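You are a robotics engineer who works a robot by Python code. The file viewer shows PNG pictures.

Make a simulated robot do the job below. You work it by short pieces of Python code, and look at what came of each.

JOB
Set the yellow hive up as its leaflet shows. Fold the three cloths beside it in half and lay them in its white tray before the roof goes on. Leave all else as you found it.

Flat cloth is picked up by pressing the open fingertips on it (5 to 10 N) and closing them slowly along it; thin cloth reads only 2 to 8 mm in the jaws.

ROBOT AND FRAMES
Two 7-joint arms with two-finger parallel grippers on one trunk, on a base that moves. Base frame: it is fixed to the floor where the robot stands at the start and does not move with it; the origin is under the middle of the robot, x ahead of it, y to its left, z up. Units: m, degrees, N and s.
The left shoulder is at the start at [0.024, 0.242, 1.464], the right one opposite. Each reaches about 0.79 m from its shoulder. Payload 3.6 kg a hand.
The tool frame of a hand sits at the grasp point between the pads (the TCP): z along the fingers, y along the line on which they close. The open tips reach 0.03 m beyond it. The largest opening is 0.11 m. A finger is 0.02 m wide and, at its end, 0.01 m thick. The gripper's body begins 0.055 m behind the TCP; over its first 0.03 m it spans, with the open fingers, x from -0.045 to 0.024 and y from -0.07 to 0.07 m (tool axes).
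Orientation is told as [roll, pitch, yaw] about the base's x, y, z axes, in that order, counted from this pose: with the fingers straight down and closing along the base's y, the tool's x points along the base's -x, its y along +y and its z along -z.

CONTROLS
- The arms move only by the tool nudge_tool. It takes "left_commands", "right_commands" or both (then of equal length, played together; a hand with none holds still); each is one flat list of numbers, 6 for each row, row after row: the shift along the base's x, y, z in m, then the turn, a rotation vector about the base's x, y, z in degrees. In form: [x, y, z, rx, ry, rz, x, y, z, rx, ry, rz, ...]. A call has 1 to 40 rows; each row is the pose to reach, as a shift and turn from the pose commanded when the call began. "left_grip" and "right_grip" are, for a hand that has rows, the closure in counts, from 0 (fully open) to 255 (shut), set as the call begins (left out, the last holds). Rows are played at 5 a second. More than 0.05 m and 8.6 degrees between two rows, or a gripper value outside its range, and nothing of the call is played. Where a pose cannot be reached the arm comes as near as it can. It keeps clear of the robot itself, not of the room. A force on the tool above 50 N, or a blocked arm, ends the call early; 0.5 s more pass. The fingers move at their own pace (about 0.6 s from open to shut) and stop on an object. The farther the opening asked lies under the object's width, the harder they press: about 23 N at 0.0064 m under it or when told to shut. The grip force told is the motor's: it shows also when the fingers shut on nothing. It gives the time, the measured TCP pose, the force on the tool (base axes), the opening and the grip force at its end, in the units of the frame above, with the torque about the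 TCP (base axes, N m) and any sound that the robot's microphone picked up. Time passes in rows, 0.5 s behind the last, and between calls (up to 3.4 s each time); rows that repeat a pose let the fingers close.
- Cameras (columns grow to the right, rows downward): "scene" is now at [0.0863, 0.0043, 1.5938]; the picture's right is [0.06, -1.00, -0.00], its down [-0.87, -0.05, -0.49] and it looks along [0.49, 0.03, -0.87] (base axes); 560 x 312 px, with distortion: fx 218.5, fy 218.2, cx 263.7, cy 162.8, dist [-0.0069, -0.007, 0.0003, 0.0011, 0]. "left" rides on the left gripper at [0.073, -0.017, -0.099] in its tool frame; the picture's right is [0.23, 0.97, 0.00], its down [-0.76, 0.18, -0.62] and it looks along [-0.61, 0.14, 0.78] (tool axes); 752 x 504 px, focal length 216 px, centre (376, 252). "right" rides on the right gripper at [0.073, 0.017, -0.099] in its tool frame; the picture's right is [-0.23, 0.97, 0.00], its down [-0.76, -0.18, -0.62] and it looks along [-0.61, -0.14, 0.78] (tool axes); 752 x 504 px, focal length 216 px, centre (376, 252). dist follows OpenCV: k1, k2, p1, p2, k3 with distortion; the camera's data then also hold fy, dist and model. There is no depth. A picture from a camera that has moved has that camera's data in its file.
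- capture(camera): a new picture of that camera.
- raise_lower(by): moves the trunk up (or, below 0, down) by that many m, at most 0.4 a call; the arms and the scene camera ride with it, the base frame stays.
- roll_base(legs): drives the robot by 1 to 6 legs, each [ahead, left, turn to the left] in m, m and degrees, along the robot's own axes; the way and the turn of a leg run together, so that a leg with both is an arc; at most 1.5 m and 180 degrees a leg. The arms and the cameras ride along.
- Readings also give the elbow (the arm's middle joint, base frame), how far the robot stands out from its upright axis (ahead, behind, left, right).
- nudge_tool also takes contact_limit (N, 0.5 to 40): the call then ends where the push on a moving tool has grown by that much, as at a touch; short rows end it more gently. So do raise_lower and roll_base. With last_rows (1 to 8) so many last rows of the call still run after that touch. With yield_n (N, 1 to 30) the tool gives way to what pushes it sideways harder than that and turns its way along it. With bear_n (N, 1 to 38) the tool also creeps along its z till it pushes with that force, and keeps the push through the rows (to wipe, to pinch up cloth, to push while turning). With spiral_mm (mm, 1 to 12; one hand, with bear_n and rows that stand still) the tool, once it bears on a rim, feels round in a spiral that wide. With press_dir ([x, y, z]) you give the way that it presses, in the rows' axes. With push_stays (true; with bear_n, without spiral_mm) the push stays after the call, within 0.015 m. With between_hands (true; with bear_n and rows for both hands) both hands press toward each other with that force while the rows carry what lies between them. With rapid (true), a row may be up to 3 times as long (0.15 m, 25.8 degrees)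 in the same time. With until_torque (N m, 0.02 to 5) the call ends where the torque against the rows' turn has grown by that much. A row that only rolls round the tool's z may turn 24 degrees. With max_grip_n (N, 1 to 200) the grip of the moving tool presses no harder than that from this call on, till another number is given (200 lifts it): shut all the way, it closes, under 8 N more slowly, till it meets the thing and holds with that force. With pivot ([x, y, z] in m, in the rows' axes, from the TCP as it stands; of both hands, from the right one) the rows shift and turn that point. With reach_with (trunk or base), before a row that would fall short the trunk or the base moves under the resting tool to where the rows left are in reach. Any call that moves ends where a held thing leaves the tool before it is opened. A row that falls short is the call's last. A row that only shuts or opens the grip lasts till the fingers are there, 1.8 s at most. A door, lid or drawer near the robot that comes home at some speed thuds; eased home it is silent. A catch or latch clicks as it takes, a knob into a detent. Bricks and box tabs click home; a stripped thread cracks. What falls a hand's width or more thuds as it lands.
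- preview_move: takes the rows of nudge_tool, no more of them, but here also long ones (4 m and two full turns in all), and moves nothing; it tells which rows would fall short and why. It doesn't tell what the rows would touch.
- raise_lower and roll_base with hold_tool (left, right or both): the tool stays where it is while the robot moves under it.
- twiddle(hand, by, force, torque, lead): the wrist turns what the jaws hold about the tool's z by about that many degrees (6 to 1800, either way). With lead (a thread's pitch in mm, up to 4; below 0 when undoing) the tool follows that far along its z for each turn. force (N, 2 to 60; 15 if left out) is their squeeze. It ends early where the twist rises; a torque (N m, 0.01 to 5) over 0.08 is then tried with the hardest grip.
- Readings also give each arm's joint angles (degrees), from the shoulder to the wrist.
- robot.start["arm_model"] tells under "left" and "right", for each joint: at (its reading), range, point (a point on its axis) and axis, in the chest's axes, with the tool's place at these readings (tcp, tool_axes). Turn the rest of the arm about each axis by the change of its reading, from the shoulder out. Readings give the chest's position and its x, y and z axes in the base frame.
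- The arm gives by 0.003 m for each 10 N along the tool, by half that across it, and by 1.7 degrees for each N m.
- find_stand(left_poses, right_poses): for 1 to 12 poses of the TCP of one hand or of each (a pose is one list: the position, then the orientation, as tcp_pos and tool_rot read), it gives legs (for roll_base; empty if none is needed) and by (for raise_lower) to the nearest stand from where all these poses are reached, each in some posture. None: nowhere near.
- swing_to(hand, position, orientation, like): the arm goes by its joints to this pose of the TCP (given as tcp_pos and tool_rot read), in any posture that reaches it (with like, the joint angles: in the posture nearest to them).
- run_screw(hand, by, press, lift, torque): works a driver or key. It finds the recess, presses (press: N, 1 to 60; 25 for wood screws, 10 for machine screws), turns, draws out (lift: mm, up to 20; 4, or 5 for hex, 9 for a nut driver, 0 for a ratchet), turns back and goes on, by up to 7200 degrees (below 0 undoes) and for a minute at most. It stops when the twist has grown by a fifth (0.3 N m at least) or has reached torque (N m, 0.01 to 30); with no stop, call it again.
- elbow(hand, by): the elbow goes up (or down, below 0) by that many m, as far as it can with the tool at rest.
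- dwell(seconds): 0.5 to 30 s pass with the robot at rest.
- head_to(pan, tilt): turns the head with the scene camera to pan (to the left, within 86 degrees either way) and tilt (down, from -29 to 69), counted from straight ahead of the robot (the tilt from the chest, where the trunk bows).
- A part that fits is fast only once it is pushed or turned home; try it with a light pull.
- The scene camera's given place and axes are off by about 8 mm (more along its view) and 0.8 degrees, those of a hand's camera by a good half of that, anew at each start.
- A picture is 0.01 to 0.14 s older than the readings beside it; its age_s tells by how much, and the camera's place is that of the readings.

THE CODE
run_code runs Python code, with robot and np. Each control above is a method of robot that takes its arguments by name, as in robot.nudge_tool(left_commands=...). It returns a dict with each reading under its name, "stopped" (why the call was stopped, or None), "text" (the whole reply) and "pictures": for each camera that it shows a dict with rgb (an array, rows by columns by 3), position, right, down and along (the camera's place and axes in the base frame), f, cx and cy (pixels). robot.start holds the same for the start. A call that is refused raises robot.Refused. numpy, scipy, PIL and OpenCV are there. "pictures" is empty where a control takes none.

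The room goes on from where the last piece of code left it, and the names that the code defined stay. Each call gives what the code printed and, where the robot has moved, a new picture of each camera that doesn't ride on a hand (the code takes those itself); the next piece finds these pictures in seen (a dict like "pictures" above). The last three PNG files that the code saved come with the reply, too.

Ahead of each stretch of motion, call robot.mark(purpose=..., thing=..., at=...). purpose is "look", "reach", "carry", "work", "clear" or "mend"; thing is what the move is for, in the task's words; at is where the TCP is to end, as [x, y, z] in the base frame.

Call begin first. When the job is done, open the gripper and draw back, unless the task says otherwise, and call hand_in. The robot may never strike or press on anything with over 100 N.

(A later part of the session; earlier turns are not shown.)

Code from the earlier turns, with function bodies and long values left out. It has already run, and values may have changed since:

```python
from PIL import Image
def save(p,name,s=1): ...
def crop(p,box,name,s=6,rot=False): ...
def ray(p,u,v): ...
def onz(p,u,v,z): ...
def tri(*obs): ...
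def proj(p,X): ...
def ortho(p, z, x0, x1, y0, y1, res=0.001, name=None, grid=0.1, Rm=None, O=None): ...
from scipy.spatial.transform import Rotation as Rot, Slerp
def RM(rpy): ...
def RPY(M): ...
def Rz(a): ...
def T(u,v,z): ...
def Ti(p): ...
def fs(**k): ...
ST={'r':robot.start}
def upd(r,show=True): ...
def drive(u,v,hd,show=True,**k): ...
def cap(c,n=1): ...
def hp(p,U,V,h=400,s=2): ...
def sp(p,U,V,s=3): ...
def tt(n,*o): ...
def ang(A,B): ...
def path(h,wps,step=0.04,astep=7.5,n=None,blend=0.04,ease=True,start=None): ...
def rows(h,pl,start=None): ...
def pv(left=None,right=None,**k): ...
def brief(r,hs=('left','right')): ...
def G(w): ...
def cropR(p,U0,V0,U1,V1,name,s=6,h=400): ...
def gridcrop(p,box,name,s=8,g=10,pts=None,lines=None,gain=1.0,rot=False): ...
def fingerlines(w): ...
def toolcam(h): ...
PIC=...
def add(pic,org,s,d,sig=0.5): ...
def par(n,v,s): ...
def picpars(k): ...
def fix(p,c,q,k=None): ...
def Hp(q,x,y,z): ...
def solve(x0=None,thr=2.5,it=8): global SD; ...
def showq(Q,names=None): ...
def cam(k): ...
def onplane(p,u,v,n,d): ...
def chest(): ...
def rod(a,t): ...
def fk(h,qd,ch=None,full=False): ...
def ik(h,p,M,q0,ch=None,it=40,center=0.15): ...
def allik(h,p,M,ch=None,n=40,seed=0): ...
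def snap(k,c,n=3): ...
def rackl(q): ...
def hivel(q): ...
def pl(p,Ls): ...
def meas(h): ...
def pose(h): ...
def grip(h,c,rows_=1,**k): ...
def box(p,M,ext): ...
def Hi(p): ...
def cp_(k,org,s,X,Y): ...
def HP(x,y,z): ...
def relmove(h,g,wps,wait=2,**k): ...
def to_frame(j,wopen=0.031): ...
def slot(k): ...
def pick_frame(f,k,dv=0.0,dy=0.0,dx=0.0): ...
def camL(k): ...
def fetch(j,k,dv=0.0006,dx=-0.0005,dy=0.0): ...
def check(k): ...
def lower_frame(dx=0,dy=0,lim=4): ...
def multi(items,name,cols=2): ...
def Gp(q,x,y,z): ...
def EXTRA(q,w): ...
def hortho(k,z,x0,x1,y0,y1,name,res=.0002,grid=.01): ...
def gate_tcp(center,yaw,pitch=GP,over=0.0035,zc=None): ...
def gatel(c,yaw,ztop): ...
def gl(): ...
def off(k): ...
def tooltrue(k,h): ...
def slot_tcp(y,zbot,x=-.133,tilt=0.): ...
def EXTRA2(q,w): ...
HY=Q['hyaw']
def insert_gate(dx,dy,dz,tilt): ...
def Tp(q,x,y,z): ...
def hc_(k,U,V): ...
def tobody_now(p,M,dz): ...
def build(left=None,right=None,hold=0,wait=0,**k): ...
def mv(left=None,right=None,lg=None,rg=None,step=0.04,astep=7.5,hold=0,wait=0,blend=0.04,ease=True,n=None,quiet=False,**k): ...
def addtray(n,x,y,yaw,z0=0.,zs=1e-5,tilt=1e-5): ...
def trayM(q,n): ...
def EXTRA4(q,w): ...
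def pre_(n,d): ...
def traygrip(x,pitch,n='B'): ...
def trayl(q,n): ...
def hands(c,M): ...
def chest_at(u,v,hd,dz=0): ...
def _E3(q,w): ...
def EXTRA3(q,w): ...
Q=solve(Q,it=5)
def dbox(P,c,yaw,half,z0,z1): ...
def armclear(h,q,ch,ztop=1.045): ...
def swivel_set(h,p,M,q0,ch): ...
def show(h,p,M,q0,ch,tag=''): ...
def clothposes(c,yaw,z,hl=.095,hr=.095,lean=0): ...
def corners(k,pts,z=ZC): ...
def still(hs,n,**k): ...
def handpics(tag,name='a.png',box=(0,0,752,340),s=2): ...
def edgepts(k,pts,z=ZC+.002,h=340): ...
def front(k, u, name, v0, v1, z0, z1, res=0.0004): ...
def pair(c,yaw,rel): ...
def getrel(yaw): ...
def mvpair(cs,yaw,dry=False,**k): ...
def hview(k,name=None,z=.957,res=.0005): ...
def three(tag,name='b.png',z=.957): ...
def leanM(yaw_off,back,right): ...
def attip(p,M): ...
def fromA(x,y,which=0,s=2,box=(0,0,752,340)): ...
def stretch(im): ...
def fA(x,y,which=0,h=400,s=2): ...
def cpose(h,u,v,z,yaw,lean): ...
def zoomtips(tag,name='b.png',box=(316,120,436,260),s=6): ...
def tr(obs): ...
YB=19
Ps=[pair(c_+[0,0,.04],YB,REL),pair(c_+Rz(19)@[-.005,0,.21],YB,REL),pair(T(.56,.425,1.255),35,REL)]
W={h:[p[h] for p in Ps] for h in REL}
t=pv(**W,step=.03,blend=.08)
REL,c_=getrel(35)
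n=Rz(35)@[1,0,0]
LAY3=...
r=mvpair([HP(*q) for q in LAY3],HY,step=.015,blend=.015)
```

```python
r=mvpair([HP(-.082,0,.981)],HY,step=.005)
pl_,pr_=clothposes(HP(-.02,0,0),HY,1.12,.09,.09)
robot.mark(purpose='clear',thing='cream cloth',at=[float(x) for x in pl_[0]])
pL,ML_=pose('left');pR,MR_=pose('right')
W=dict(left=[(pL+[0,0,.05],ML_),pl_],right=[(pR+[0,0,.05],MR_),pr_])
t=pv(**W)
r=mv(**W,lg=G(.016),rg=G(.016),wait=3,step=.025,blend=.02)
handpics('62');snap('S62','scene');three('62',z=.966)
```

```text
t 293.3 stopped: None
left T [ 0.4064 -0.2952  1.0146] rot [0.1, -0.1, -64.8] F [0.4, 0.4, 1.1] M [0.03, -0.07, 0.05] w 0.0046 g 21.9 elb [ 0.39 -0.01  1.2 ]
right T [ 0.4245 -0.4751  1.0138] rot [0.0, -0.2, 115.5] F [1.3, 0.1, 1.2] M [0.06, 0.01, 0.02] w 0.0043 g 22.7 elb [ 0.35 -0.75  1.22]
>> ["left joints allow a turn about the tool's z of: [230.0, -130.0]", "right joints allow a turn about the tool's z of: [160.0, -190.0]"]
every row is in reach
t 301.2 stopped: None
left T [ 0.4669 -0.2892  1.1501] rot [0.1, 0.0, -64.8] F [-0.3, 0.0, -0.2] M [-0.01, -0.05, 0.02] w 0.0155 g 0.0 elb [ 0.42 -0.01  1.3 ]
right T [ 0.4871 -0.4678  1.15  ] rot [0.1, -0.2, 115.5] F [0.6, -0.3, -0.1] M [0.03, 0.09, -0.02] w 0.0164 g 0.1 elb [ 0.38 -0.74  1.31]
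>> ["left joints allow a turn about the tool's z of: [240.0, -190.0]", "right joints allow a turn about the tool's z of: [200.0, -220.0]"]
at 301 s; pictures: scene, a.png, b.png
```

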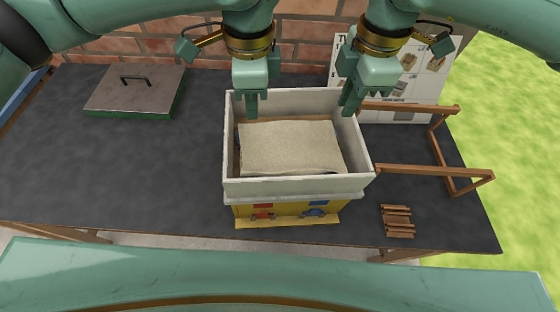

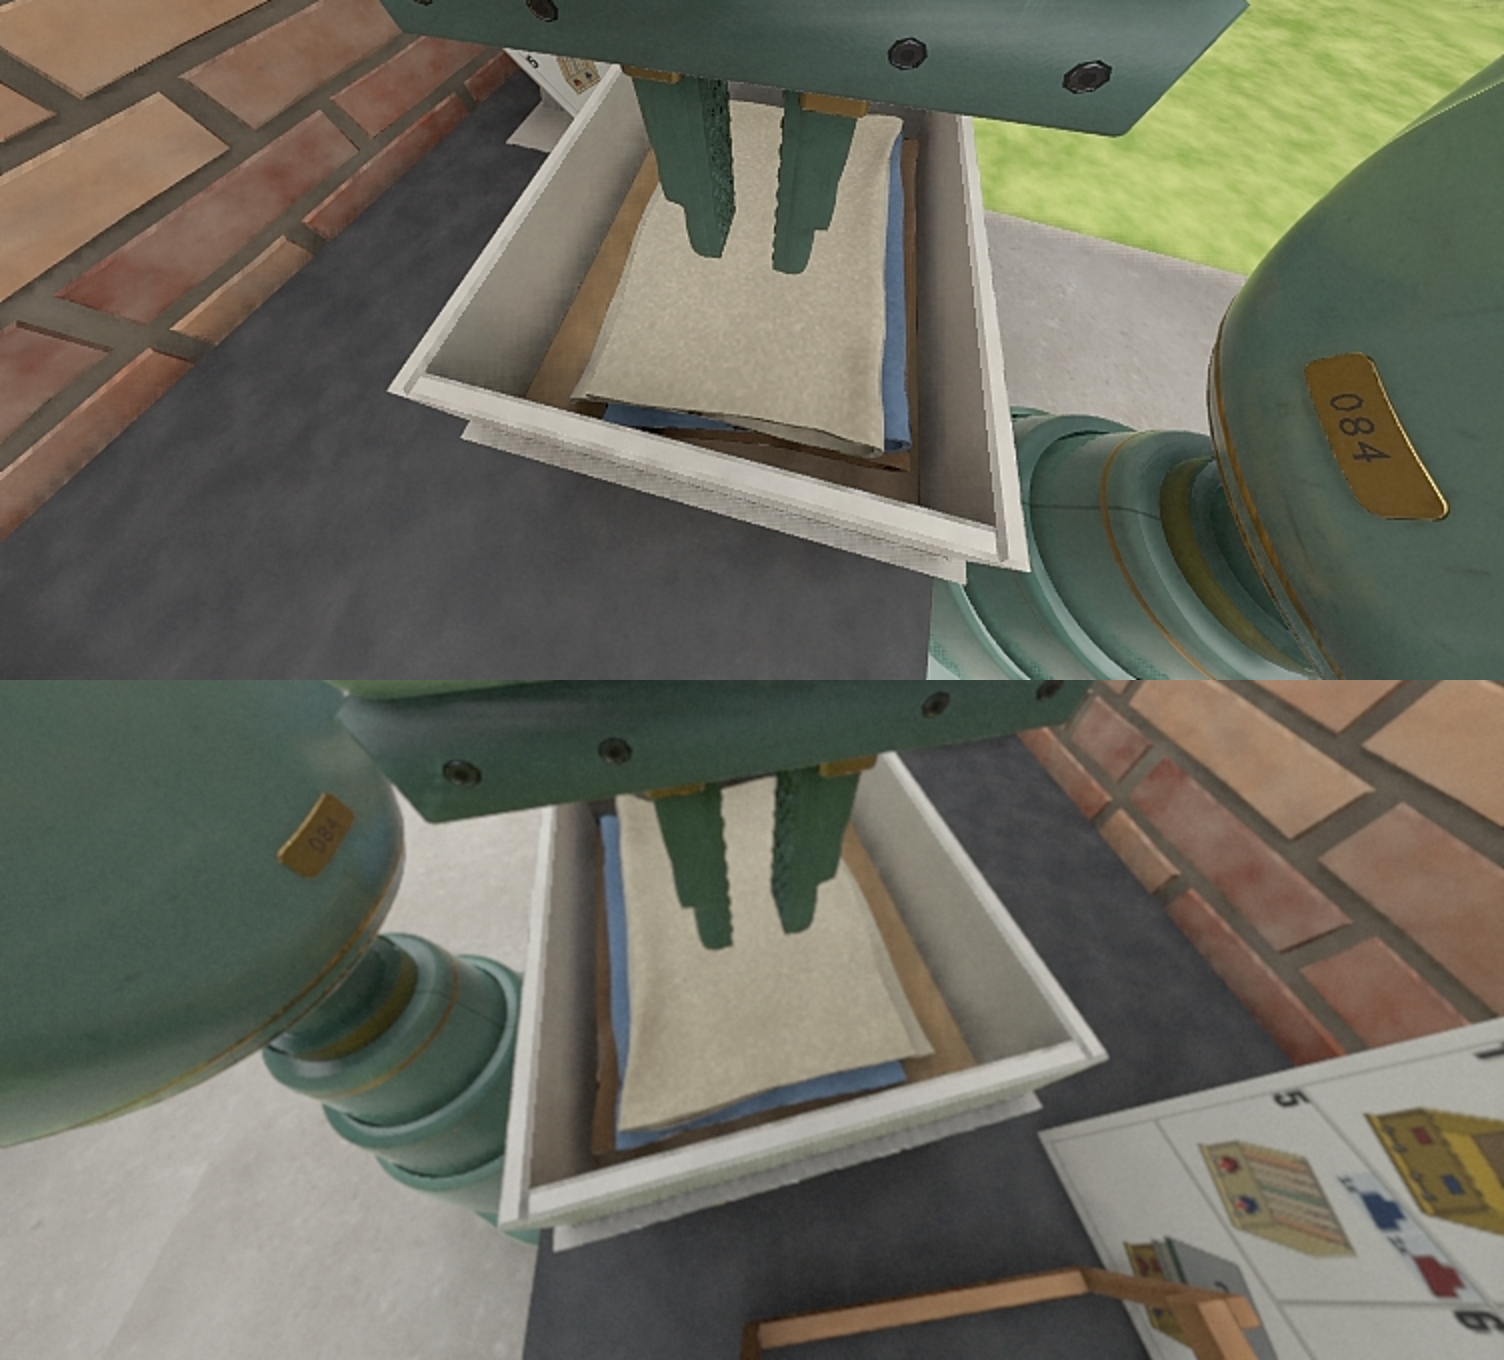

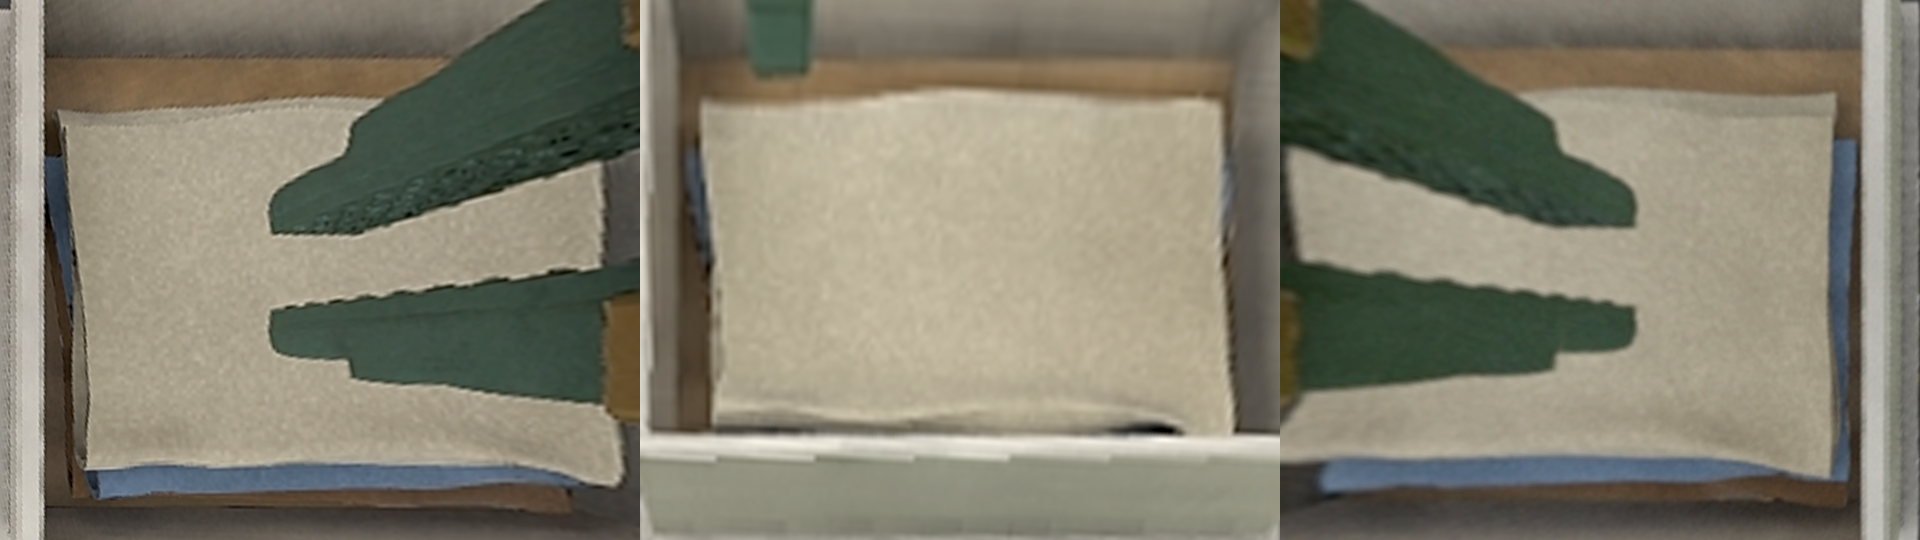

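```python
print('near-right top',tri((cam('L47'),*fA(488,482)),(cam('R47'),*fA(917,1118,1)),(cam('L48'),*fA(219,314)),(cam('L51'),*fA(598,562))))
for nm,obs in dict(
 NR=[('L47',*fA(488,482)),('R47',*fA(917,1118,1)),('L48',*fA(219,314)),('L51',*fA(598,562)),('L50',*fA(112,225))],
 FR=[('L47',*fA(186,468)),('R47',*fA(1082,1049,1)),('L51',*fA(381,504))],
 NL=[('L56',*fA(583,334)),('R56',*fA(985,1253,1)),('R57',*fA(1254,1123,1)),('R58',*fA(1376,1045,1)),('R59',*fA(867,1316,1))],
 FL=[('L56',*fA(439,247)),('R56',*fA(1291,1277,1)),('R59',*fA(1109,1327,1))],
 NRbot=[('L48',*fA(287,373)),('L50',*fA(208,308)),('L47',*fA(503,491)),('R47',*fA(913,1131,1))],
 NLbot=[('R57',*fA(1185,1165,1)),('R58',*fA(1274,1110,1)),('L56',*fA(590,348)),('R56',*fA(974,1262,1))],
 NRgreen=[('L48',*fA(243,334)),('L50',*fA(147,251))],
 footR=[('L47',*fA(235,635)),('R47',*fA(949,1022,1)),('L51',*fA(404,655))],
 footL=[('L56',*fA(571,231)),('R56',*fA(1207,1412,1)),('R59',*fA(1022,1446,1))]).items():
    X,e=tri(*[(cam(k),u,v) for k,u,v in obs]);print(nm,Ti(X),e)
def rview(k,z): return ortho(cam(k),z,.68,1.04,.02,.43,.0007,None,None,Rz(19),np.zeros(3))
ims=[rview(k,.82) for k in('L51','S51','R59')]
a=Image.new('RGB',(sum(i.width for i in ims),ims[0].height))
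for n_,i in enumerate(ims): a.paste(i,(n_*ims[0].width,0))
a.save('b.png')
```

```text
near-right top (array([0.6578, 0.2843, 0.8177]), [0.0013, 0.0018, 0.0014, 0.0007])
NR [0.7144 0.0545 0.8177] [0.0015, 0.0018, 0.0012, 0.0009, 0.0009]
FR [0.9905 0.0565 0.819 ] [0.001, 0.0022, 0.0012]
NL [0.7175 0.3871 0.8163] [0.0015, 0.0007, 0.0006, 0.0007, 0.0021]
FL [0.9938 0.3859 0.8189] [0.0061, 0.0013, 0.0049]
NRbot [0.7194 0.054  0.7808] [0.0028, 0.0021, 0.0017, 0.0062]
NLbot [0.7186 0.3875 0.7826] [0.001, 0.0013, 0.0016, 0.0028]
NRgreen [0.7097 0.0545 0.8089] [0.0002, 0.0002]
footR [0.8559 0.169  0.8215] [0.0029, 0.0024, 0.0006]
footL [0.8548 0.2725 0.8222] [0.0041, 0.0003, 0.0038]
at 301 s; pictures: b.png
```

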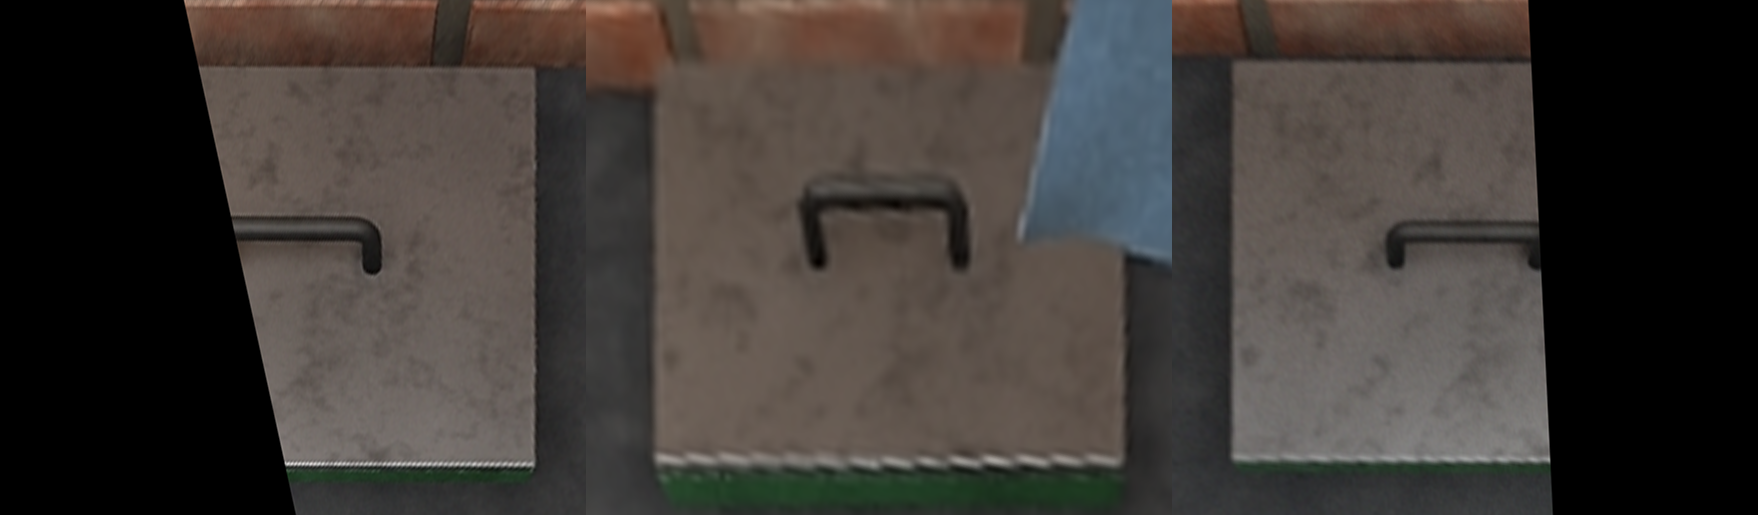

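```python
def Mroof(yaw,back): return Rz(yaw)@Rot.from_euler('y',-back,degrees=True).as_matrix()@RM([0,0,-90])
qL=ST['r']['left_joint angles'];print(qL,chest()[0])
for back in (15,25):
 for (u,v,hd) in [(.09,-.03,-20),(.09,0,-25),(.09,0.03,-30),(.10,0.03,-35),(.09,-.03,-30)]:
  for dz in (0,-.06):
    ch=chest_at(u,v,hd,dz);o=[]
    for ps in((T(.855,.221,.866),Mroof(19,back)),(T(.80,.18,1.15),Mroof(19,back)),(HP(0,0,1.15),Mroof(HY,back)),(HP(0,0,1.095),Mroof(HY,back))):
        q_,e,el=ik('left',*ps,qL,ch);o.append('%s e%.3f ez%.2f'%(q_.round(0).astype(int).tolist(),e,el[2]))
    print(back,u,v,hd,dz,'|',o[0],'|',o[2],'|',o[3][-14:])
```

```text
[87.9, 20.1, -80.6, 106.4, 129.7, -122.4, 44.6] [ 0.1957 -0.2785  1.3215]
15 0.09 -0.03 -20 0 | [53, 45, -56, 9, 100, -57, -80] e0.004 ez1.18 | [95, -2, -90, 62, 117, -118, 59] e0.000 ez1.33 |  e0.000 ez1.29
15 0.09 -0.03 -20 -0.06 | [50, 63, -62, 41, 99, -63, -57] e0.000 ez1.16 | [102, -3, -90, 60, 126, -122, 59] e0.000 ez1.31 |  e0.000 ez1.27
15 0.09 0 -25 0 | [44, 59, -65, 32, 104, -53, -63] e0.000 ez1.19 | [94, -1, -89, 58, 116, -118, 59] e0.000 ez1.33 |  e0.000 ez1.29
15 0.09 0 -25 -0.06 | [47, 71, -69, 51, 102, -58, -51] e0.000 ez1.18 | [102, -2, -90, 56, 126, -123, 59] e0.000 ez1.31 |  e0.000 ez1.27
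15 0.09 0.03 -30 0 | [41, 67, -72, 42, 107, -48, -55] e0.000 ez1.21 | [94, 0, -88, 54, 116, -119, 58] e0.000 ez1.33 |  e0.000 ez1.29
15 0.09 0.03 -30 -0.06 | [47, 77, -76, 57, 105, -53, -46] e0.000 ez1.19 | [101, -1, -89, 51, 124, -124, 59] e0.000 ez1.30 |  e0.000 ez1.27
15 0.1 0.03 -35 0 | [37, 76, -81, 52, 114, -38, -54] e0.000 ez1.24 | [96, 9, -92, 65, 119, -119, 65] e0.000 ez1.33 |  e0.000 ez1.29
15 0.1 0.03 -35 -0.06 | [47, 86, -87, 64, 110, -43, -46] e0.000 ez1.23 | [103, 8, -93, 63, 129, -123, 66] e0.000 ez1.31 |  e0.000 ez1.28
15 0.09 -0.03 -30 0 | [36, 68, -70, 35, 119, -47, -71] e0.000 ez1.21 | [98, 13, -94, 78, 121, -117, 68] e0.000 ez1.34 |  e0.000 ez1.30
15 0.09 -0.03 -30 -0.06 | [45, 80, -81, 52, 117, -48, -60] e0.000 ez1.20 | [106, 13, -96, 76, 130, -120, 68] e0.000 ez1.33 |  e0.000 ez1.29
25 0.09 -0.03 -20 0 | [44, 59, -68, 40, 92, -40, -59] e0.000 ez1.19 | [97, -5, -95, 65, 113, -119, 64] e0.000 ez1.34 |  e0.000 ez1.29
25 0.09 -0.03 -20 -0.06 | [47, 70, -69, 56, 89, -47, -47] e0.000 ez1.17 | [105, -5, -96, 63, 122, -122, 64] e0.000 ez1.32 |  e0.000 ez1.28
25 0.09 0 -25 0 | [42, 67, -75, 49, 91, -35, -48] e0.000 ez1.21 | [96, -3, -95, 61, 113, -120, 64] e0.000 ez1.33 |  e0.000 ez1.29
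25 0.09 0 -25 -0.06 | [46, 76, -75, 62, 88, -42, -39] e0.000 ez1.19 | [104, -4, -96, 59, 122, -124, 64] e0.000 ez1.31 |  e0.000 ez1.28
25 0.09 0.03 -30 0 | [41, 72, -81, 55, 88, -31, -38] e0.000 ez1.23 | [95, -2, -94, 56, 112, -121, 63] e0.000 ez1.33 |  e0.000 ez1.29
25 0.09 0.03 -30 -0.06 | [46, 81, -81, 68, 86, -39, -31] e0.000 ez1.21 | [103, -3, -95, 54, 121, -125, 63] e0.000 ez1.31 |  e0.000 ez1.27
25 0.1 0.03 -35 0 | [39, 80, -90, 62, 86, -23, -30] e0.000 ez1.25 | [98, 6, -98, 66, 117, -121, 71] e0.000 ez1.34 |  e0.000 ez1.30
25 0.1 0.03 -35 -0.06 | [46, 89, -90, 74, 84, -30, -26] e0.000 ez1.24 | [106, 5, -99, 65, 126, -124, 70] e0.000 ez1.32 |  e0.000 ez1.29
25 0.09 -0.03 -30 0 | [37, 75, -83, 50, 107, -25, -59] e0.000 ez1.23 | [100, 10, -100, 80, 118, -119, 74] e0.000 ez1.35 |  e0.000 ez1.31
25 0.09 -0.03 -30 -0.06 | [45, 85, -86, 63, 99, -31, -47] e0.000 ez1.22 | [109, 10, -101, 78, 127, -121, 73] e0.000 ez1.34 |  e0.000 ez1.30
at 301 s; pictures: none, as the robot has not moved
```

```python
BK=18
robot.mark(purpose='reach',thing='roof, by its handle',at=[float(x) for x in T(.855,.221,.866)])
r=drive(.09,.01,-26,show=False);CMD={};brief(r);print(r['robot x, y, heading'],Ti([*r['robot x, y, heading'][:2],0]))
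Mg=Mroof(19,BK);zt=Mg[:,2]
bar=T(.855,.221,.862)
pR,MR_=pose('right')
W=dict(left=[(T(.56,-.05,1.15),Mroof(-8,6)),(bar-zt*.17,Mroof(17,BK-1)),(bar-zt*.085,Mg)],right=[(T(.2,-.55,1.15),MR_)])
t=pv(**W,blend=.08)
snap('S63','scene')
```

```text
t 304.1 stopped: None
left T [ 0.396  -0.2441  1.1503] rot [0.1, 0.1, -109.3] F [-0.3, 0.0, 0.1] M [-0.01, -0.06, 0.02] w 0.0155 g 0.1 elb [ 0.56 -0.01  1.3 ]
right T [ 0.2856 -0.386   1.1497] rot [0.0, -0.3, 71.0] F [0.2, -0.4, -0.2] M [0.05, 0.04, -0.01] w 0.0164 g 0.1 elb [ 0.02 -0.5   1.31]
[0.0842, 0.0357, -25.9] [0.0912 0.0063 0.    ]
every row is in reach
at 304 s; pictures: scene
```

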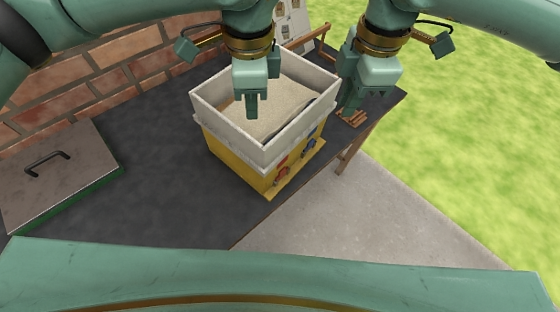

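```python
r=mv(**W,blend=.08,lg=G(.05),step=.04)
handpics('64',box=(0,0,752,400));snap('S64','scene')
```

```text
t 308.6 stopped: None
left T [0.829  0.2222 0.943 ] rot [18.2, -0.2, -71.2] F [0.0, -0.4, -0.5] M [0.07, -0.02, 0.02] w 0.0496 g 0.1 elb [0.54 0.32 1.27]
right T [ 0.2007 -0.5485  1.1503] rot [0.0, -0.3, 71.0] F [0.2, 0.0, 0.0] M [0.01, 0.03, -0.01] w 0.0164 g 0.0 elb [-0.08 -0.51  1.3 ]
>> ["left joints allow a turn about the tool's z of: [130.0, -210.0]", "right joints allow a turn about the tool's z of: [200.0, -180.0]"]
at 309 s; pictures: scene, a.png
```

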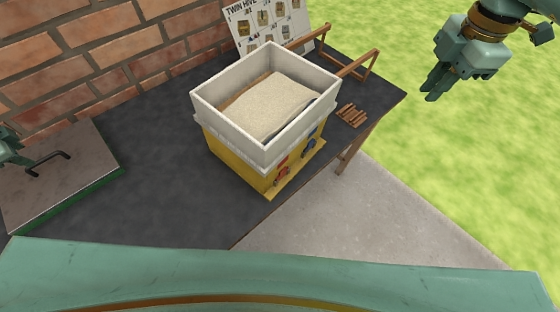

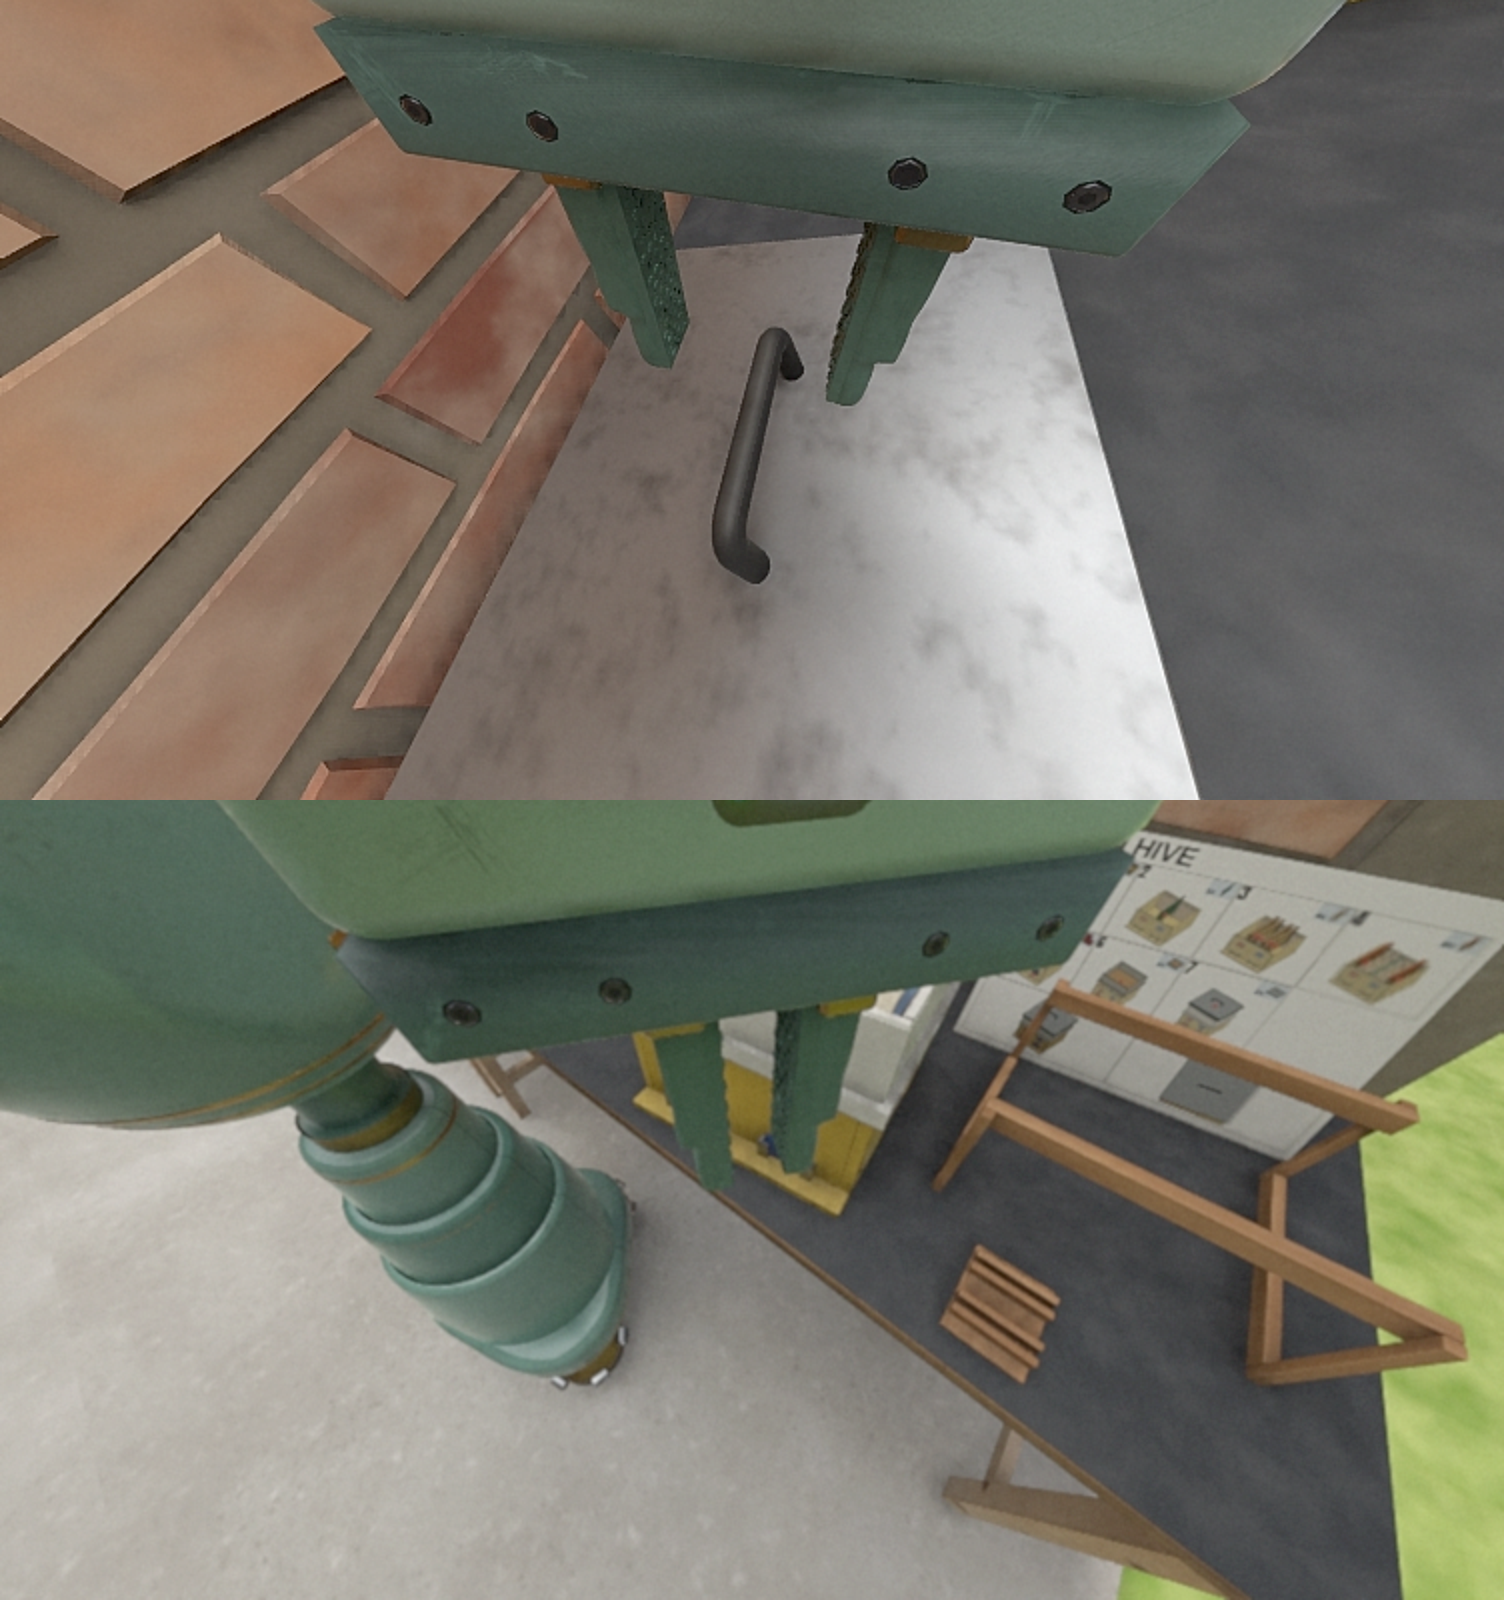

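```python
zt_=.8185
fe=corners('L64',[fA(794,371),fA(756,570)],zt_);print('feet',fe,np.mean(fe,0))
print('near edge',corners('L64',[fA(1050,252),fA(1127,535),fA(1199,797)],zt_))
print('far edge',corners('L64',[fA(626,320),fA(500,570),fA(386,797)],zt_))
print('right edge',corners('L64',[fA(682,249),fA(858,234)],zt_))
p=cam('L64');print(Ti(p['position']))
# bar height: centre line of the bar lies in the plane through the feet
n=Rz(19)@[1,0,0];um=np.mean(fe,0)[0]
print([Ti(onplane(p,*fA(x,y),n,um)) for x,y in[(769,360),(752,430),(734,500)]])
print([Ti(tr([('L64',*fA(794,371)),('L47',*fA(235,635)),('R47',*fA(949,1022,1))]))])
Image.fromarray(p['rgb']).rotate(180).resize((1504,1008),Image.BICUBIC).save('a.png')
gridcrop(p,(340,95,410,250),'b.png',7,10,gain=1.4)
```

```text
feet [array([0.8559, 0.1701, 0.8185]), array([0.8563, 0.2701, 0.8185])] [0.8561 0.2201 0.8185]
near edge [array([0.7174, 0.086 , 0.8185]), array([0.7187, 0.2341, 0.8185]), array([0.7192, 0.2994, 0.8185])]
far edge [array([0.9937, 0.1311, 0.8185]), array([0.9938, 0.2948, 0.8185]), array([0.9936, 0.3751, 0.8185])]
right edge [array([0.9727, 0.0564, 0.8185]), array([0.8277, 0.0564, 0.8185])]
[0.7831 0.2949 1.0275]
[array([0.8561, 0.1876, 0.8572]), array([0.8561, 0.224 , 0.8581]), array([0.8561, 0.2536, 0.8597])]
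[array([0.8562, 0.1698, 0.8201])]
at 309 s; pictures: a.png, b.png
```

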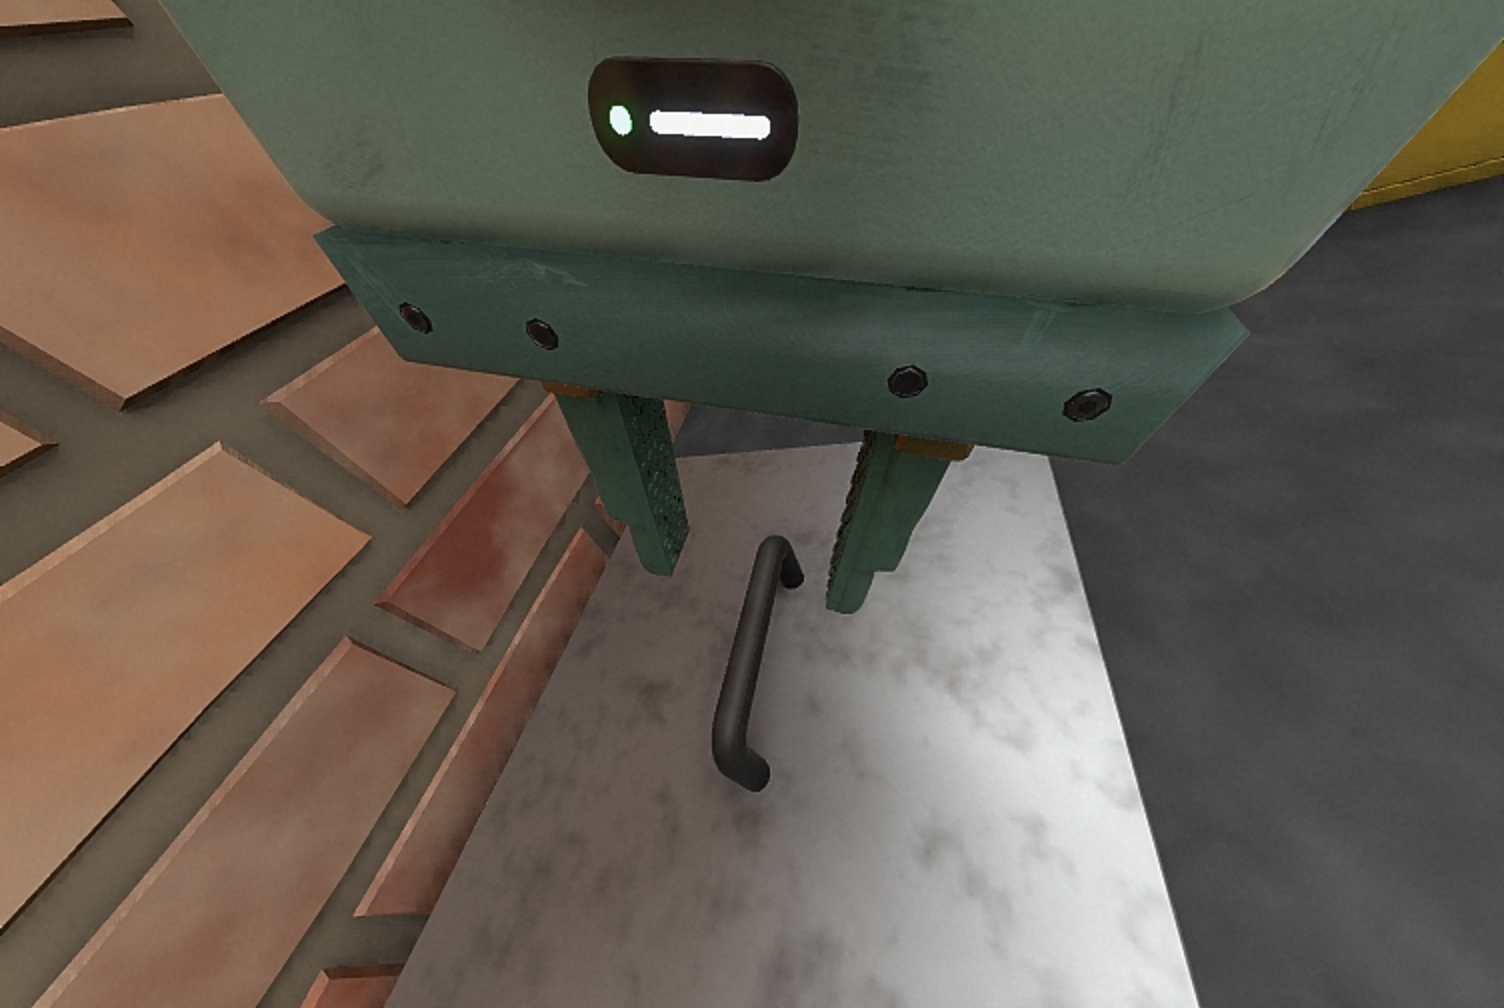

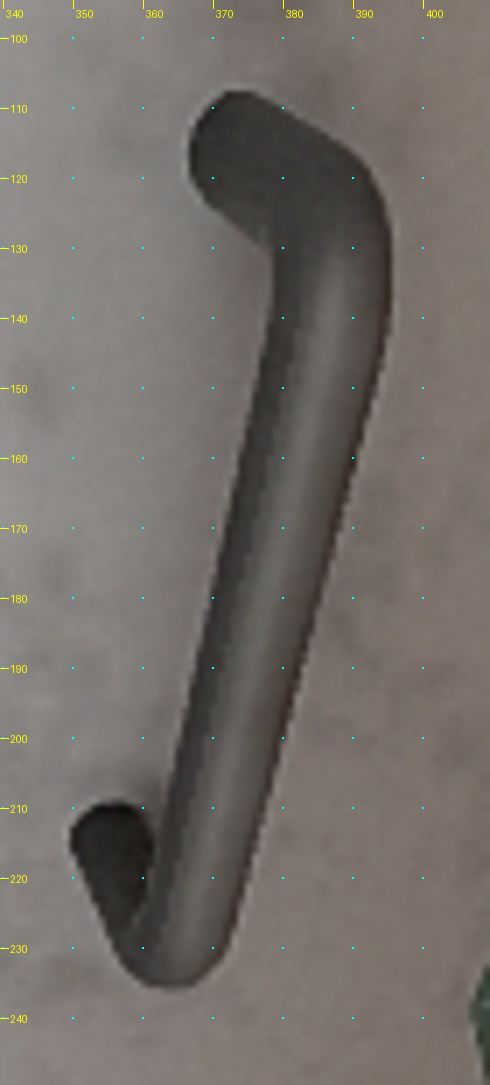

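```python
RY=18.85;Mg=Mroof(RY,BK);zt=Mg[:,2]
bar=T(.856,.2203,.8585)
r=mv(left=[(bar-zt*.045,Mg),(bar-zt*.006,Mg)],lg=G(.036),step=.02)
snap('L65','left',2);p=cam('L65');Image.fromarray(p['rgb']).rotate(180).resize((1504,1008),Image.BICUBIC).save('a.png')
```

```text
t 310.8 stopped: None
left T [0.8541 0.2211 0.8647] rot [18.3, -0.2, -71.2] F [0.0, -0.3, -0.4] M [0.03, -0.02, 0.03] w 0.0356 g 0.1 elb [0.56 0.26 1.21]
>> ["left joints allow a turn about the tool's z of: [110.0, -250.0]"]
at 311 s; pictures: scene, a.png
```

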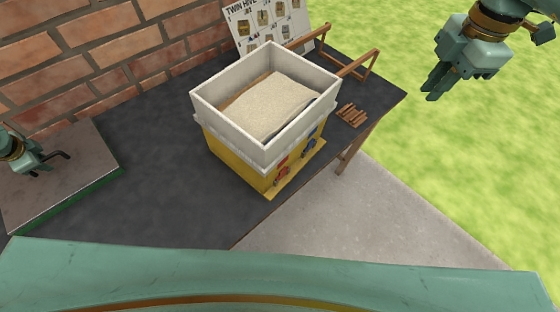

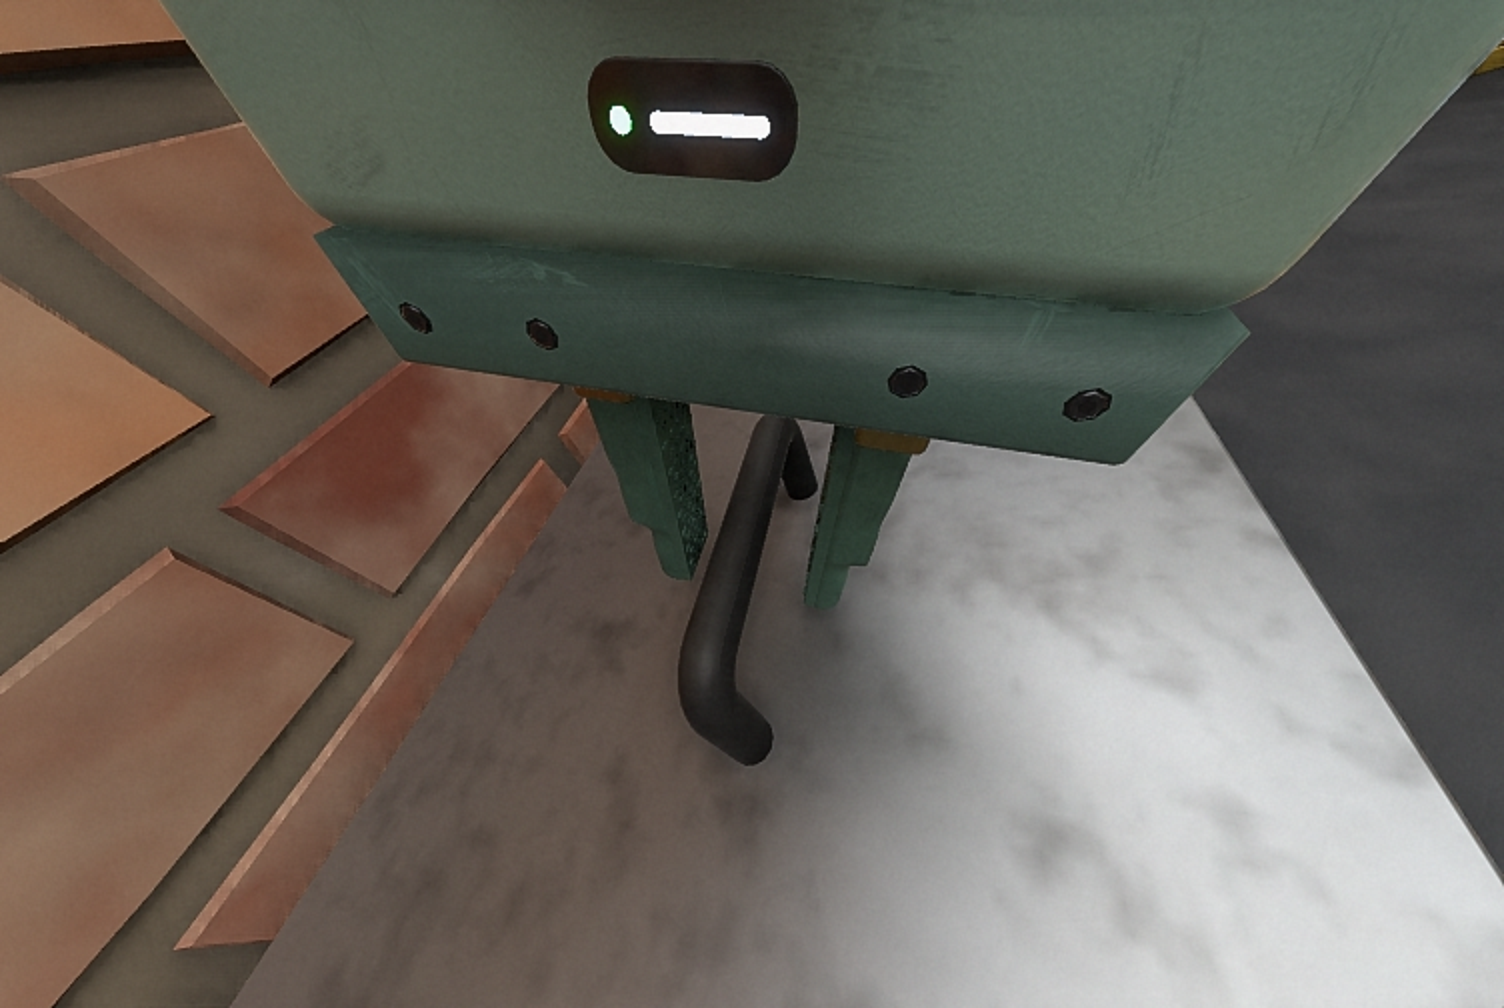

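```python
fe=corners('L65',[fA(802,488,h=504),fA(749,741,h=504)],zt_);print('feet',fe,np.mean(fe,0),Ti(meas('left')[0]))
off=np.mean(fe,0)[1]-Ti(meas('left')[0])[1];print(off)
if abs(off)<.003:
    r=grip('left',255);brief(r,['left'])
    snap('L66','left',2);snap('S66','scene')
    pL,ML_=pose('left')
    robot.mark(purpose='carry',thing='roof onto the white tray',at=[float(x) for x in HP(0,0,1.1)])
    r=mv(left=[(pL+Rz(19)@[-.004,0,.015],ML_),(pL+Rz(19)@[-.02,0,.05],ML_)],step=.012)
    snap('L67','left',2);snap('S67','scene')
    a=Image.new('RGB',(1504,504))
    for i,k in enumerate(('L66','L67')): a.paste(Image.fromarray(PIC[k][1]['rgb']).rotate(180),(752*i,0))
    a.save('a.png')
```

```text
feet [array([0.8576, 0.171 , 0.8185]), array([0.858 , 0.2696, 0.8185])] [0.8578 0.2203 0.8185] [0.8541 0.2211 0.8647]
-0.0007801621098626754
t 311.4 stopped: None
left T [0.8558 0.221  0.8655] rot [18.3, -0.2, -71.2] F [2.7, 1.1, 0.6] M [0.08, -0.08, 0.03] w 0.0136 g 22.9 elb [0.56 0.26 1.21]
>> ['left_mean force: [1.17, 0.3, 0.54]', 'right_mean force: [0.09, -0.44, -0.16]', "left joints allow a turn about the tool's z of: [110.0, -250.0]"]
t 311.4 stopped: None
left T [0.8558 0.221  0.8655] rot [18.3, -0.2, -71.2] F [2.7, 1.1, 0.6] M [0.08, -0.08, 0.03] w 0.0136 g 22.9 elb [0.56 0.26 1.21]
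>> ['left_mean force: [1.17, 0.3, 0.54]', 'right_mean force: [0.09, -0.44, -0.16]', "left joints allow a turn about the tool's z of: [110.0, -250.0]"]
t 313.1 stopped: None
left T [0.8352 0.221  0.9144] rot [18.1, -0.1, -71.2] F [-0.1, -0.2, -8.9] M [0.06, 0.01, 0.03] w 0.0137 g 22.5 elb [0.55 0.31 1.26]
>> ["left joints allow a turn about the tool's z of: [130.0, -210.0]"]
at 313 s; pictures: scene, a.png
```

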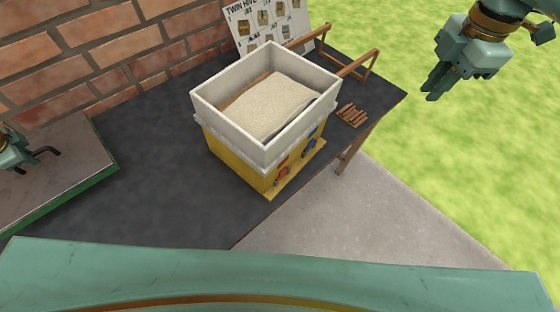

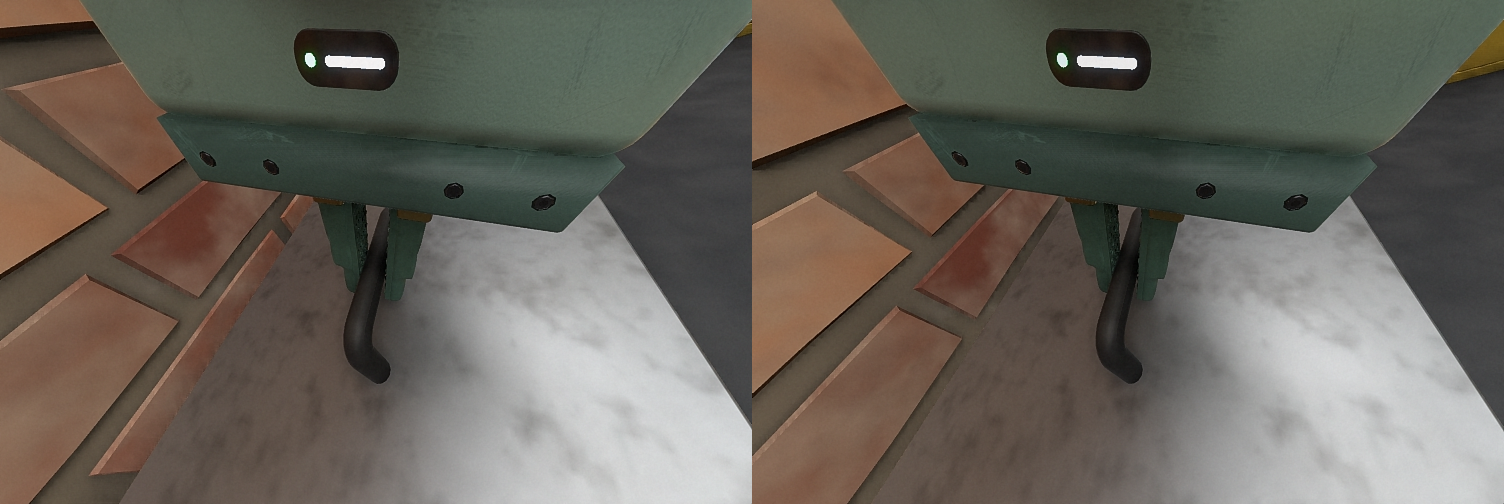

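```python
Mgrip=RM([18.3,-.2,-71.2]);pgrip=T(.8558,.221,.8655)
roofc=T(.8575,.2205,.779)
OFF=Rz(RY).T@(pgrip-roofc);MREL=Rz(RY).T@Mgrip;print(OFF,Q['hyaw'],HY)
def roofpose(c,yaw): return (np.array(c)+Rz(yaw)@OFF,Rz(yaw)@MREL)
W=dict(left=[roofpose(T(.76,.17,1.04),19),roofpose(T(.65,-.02,1.095),21),roofpose(HP(0,.03,1.09),HY),roofpose(HP(0,0,1.062),HY)])
t=pv(**W,step=.03,blend=.07)
if 'every row' in t['text']:
    r=mv(**W,step=.03,blend=.07)
    handpics('68',box=(0,0,752,400));snap('S68','scene')
```

```text
[-0.0017  0.0005  0.0865] 25.400709062153783 25.415250909022898
every row is in reach
t 319.5 stopped: None
left T [ 0.4951 -0.3765  1.1491] rot [18.3, -0.2, -64.7] F [-0.2, -0.2, -8.5] M [0.05, 0.0, 0.03] w 0.0137 g 23.0 elb [ 0.48 -0.1   1.3 ]
>> ["left joints allow a turn about the tool's z of: [240.0, -110.0]"]
at 319 s; pictures: scene, a.png
```

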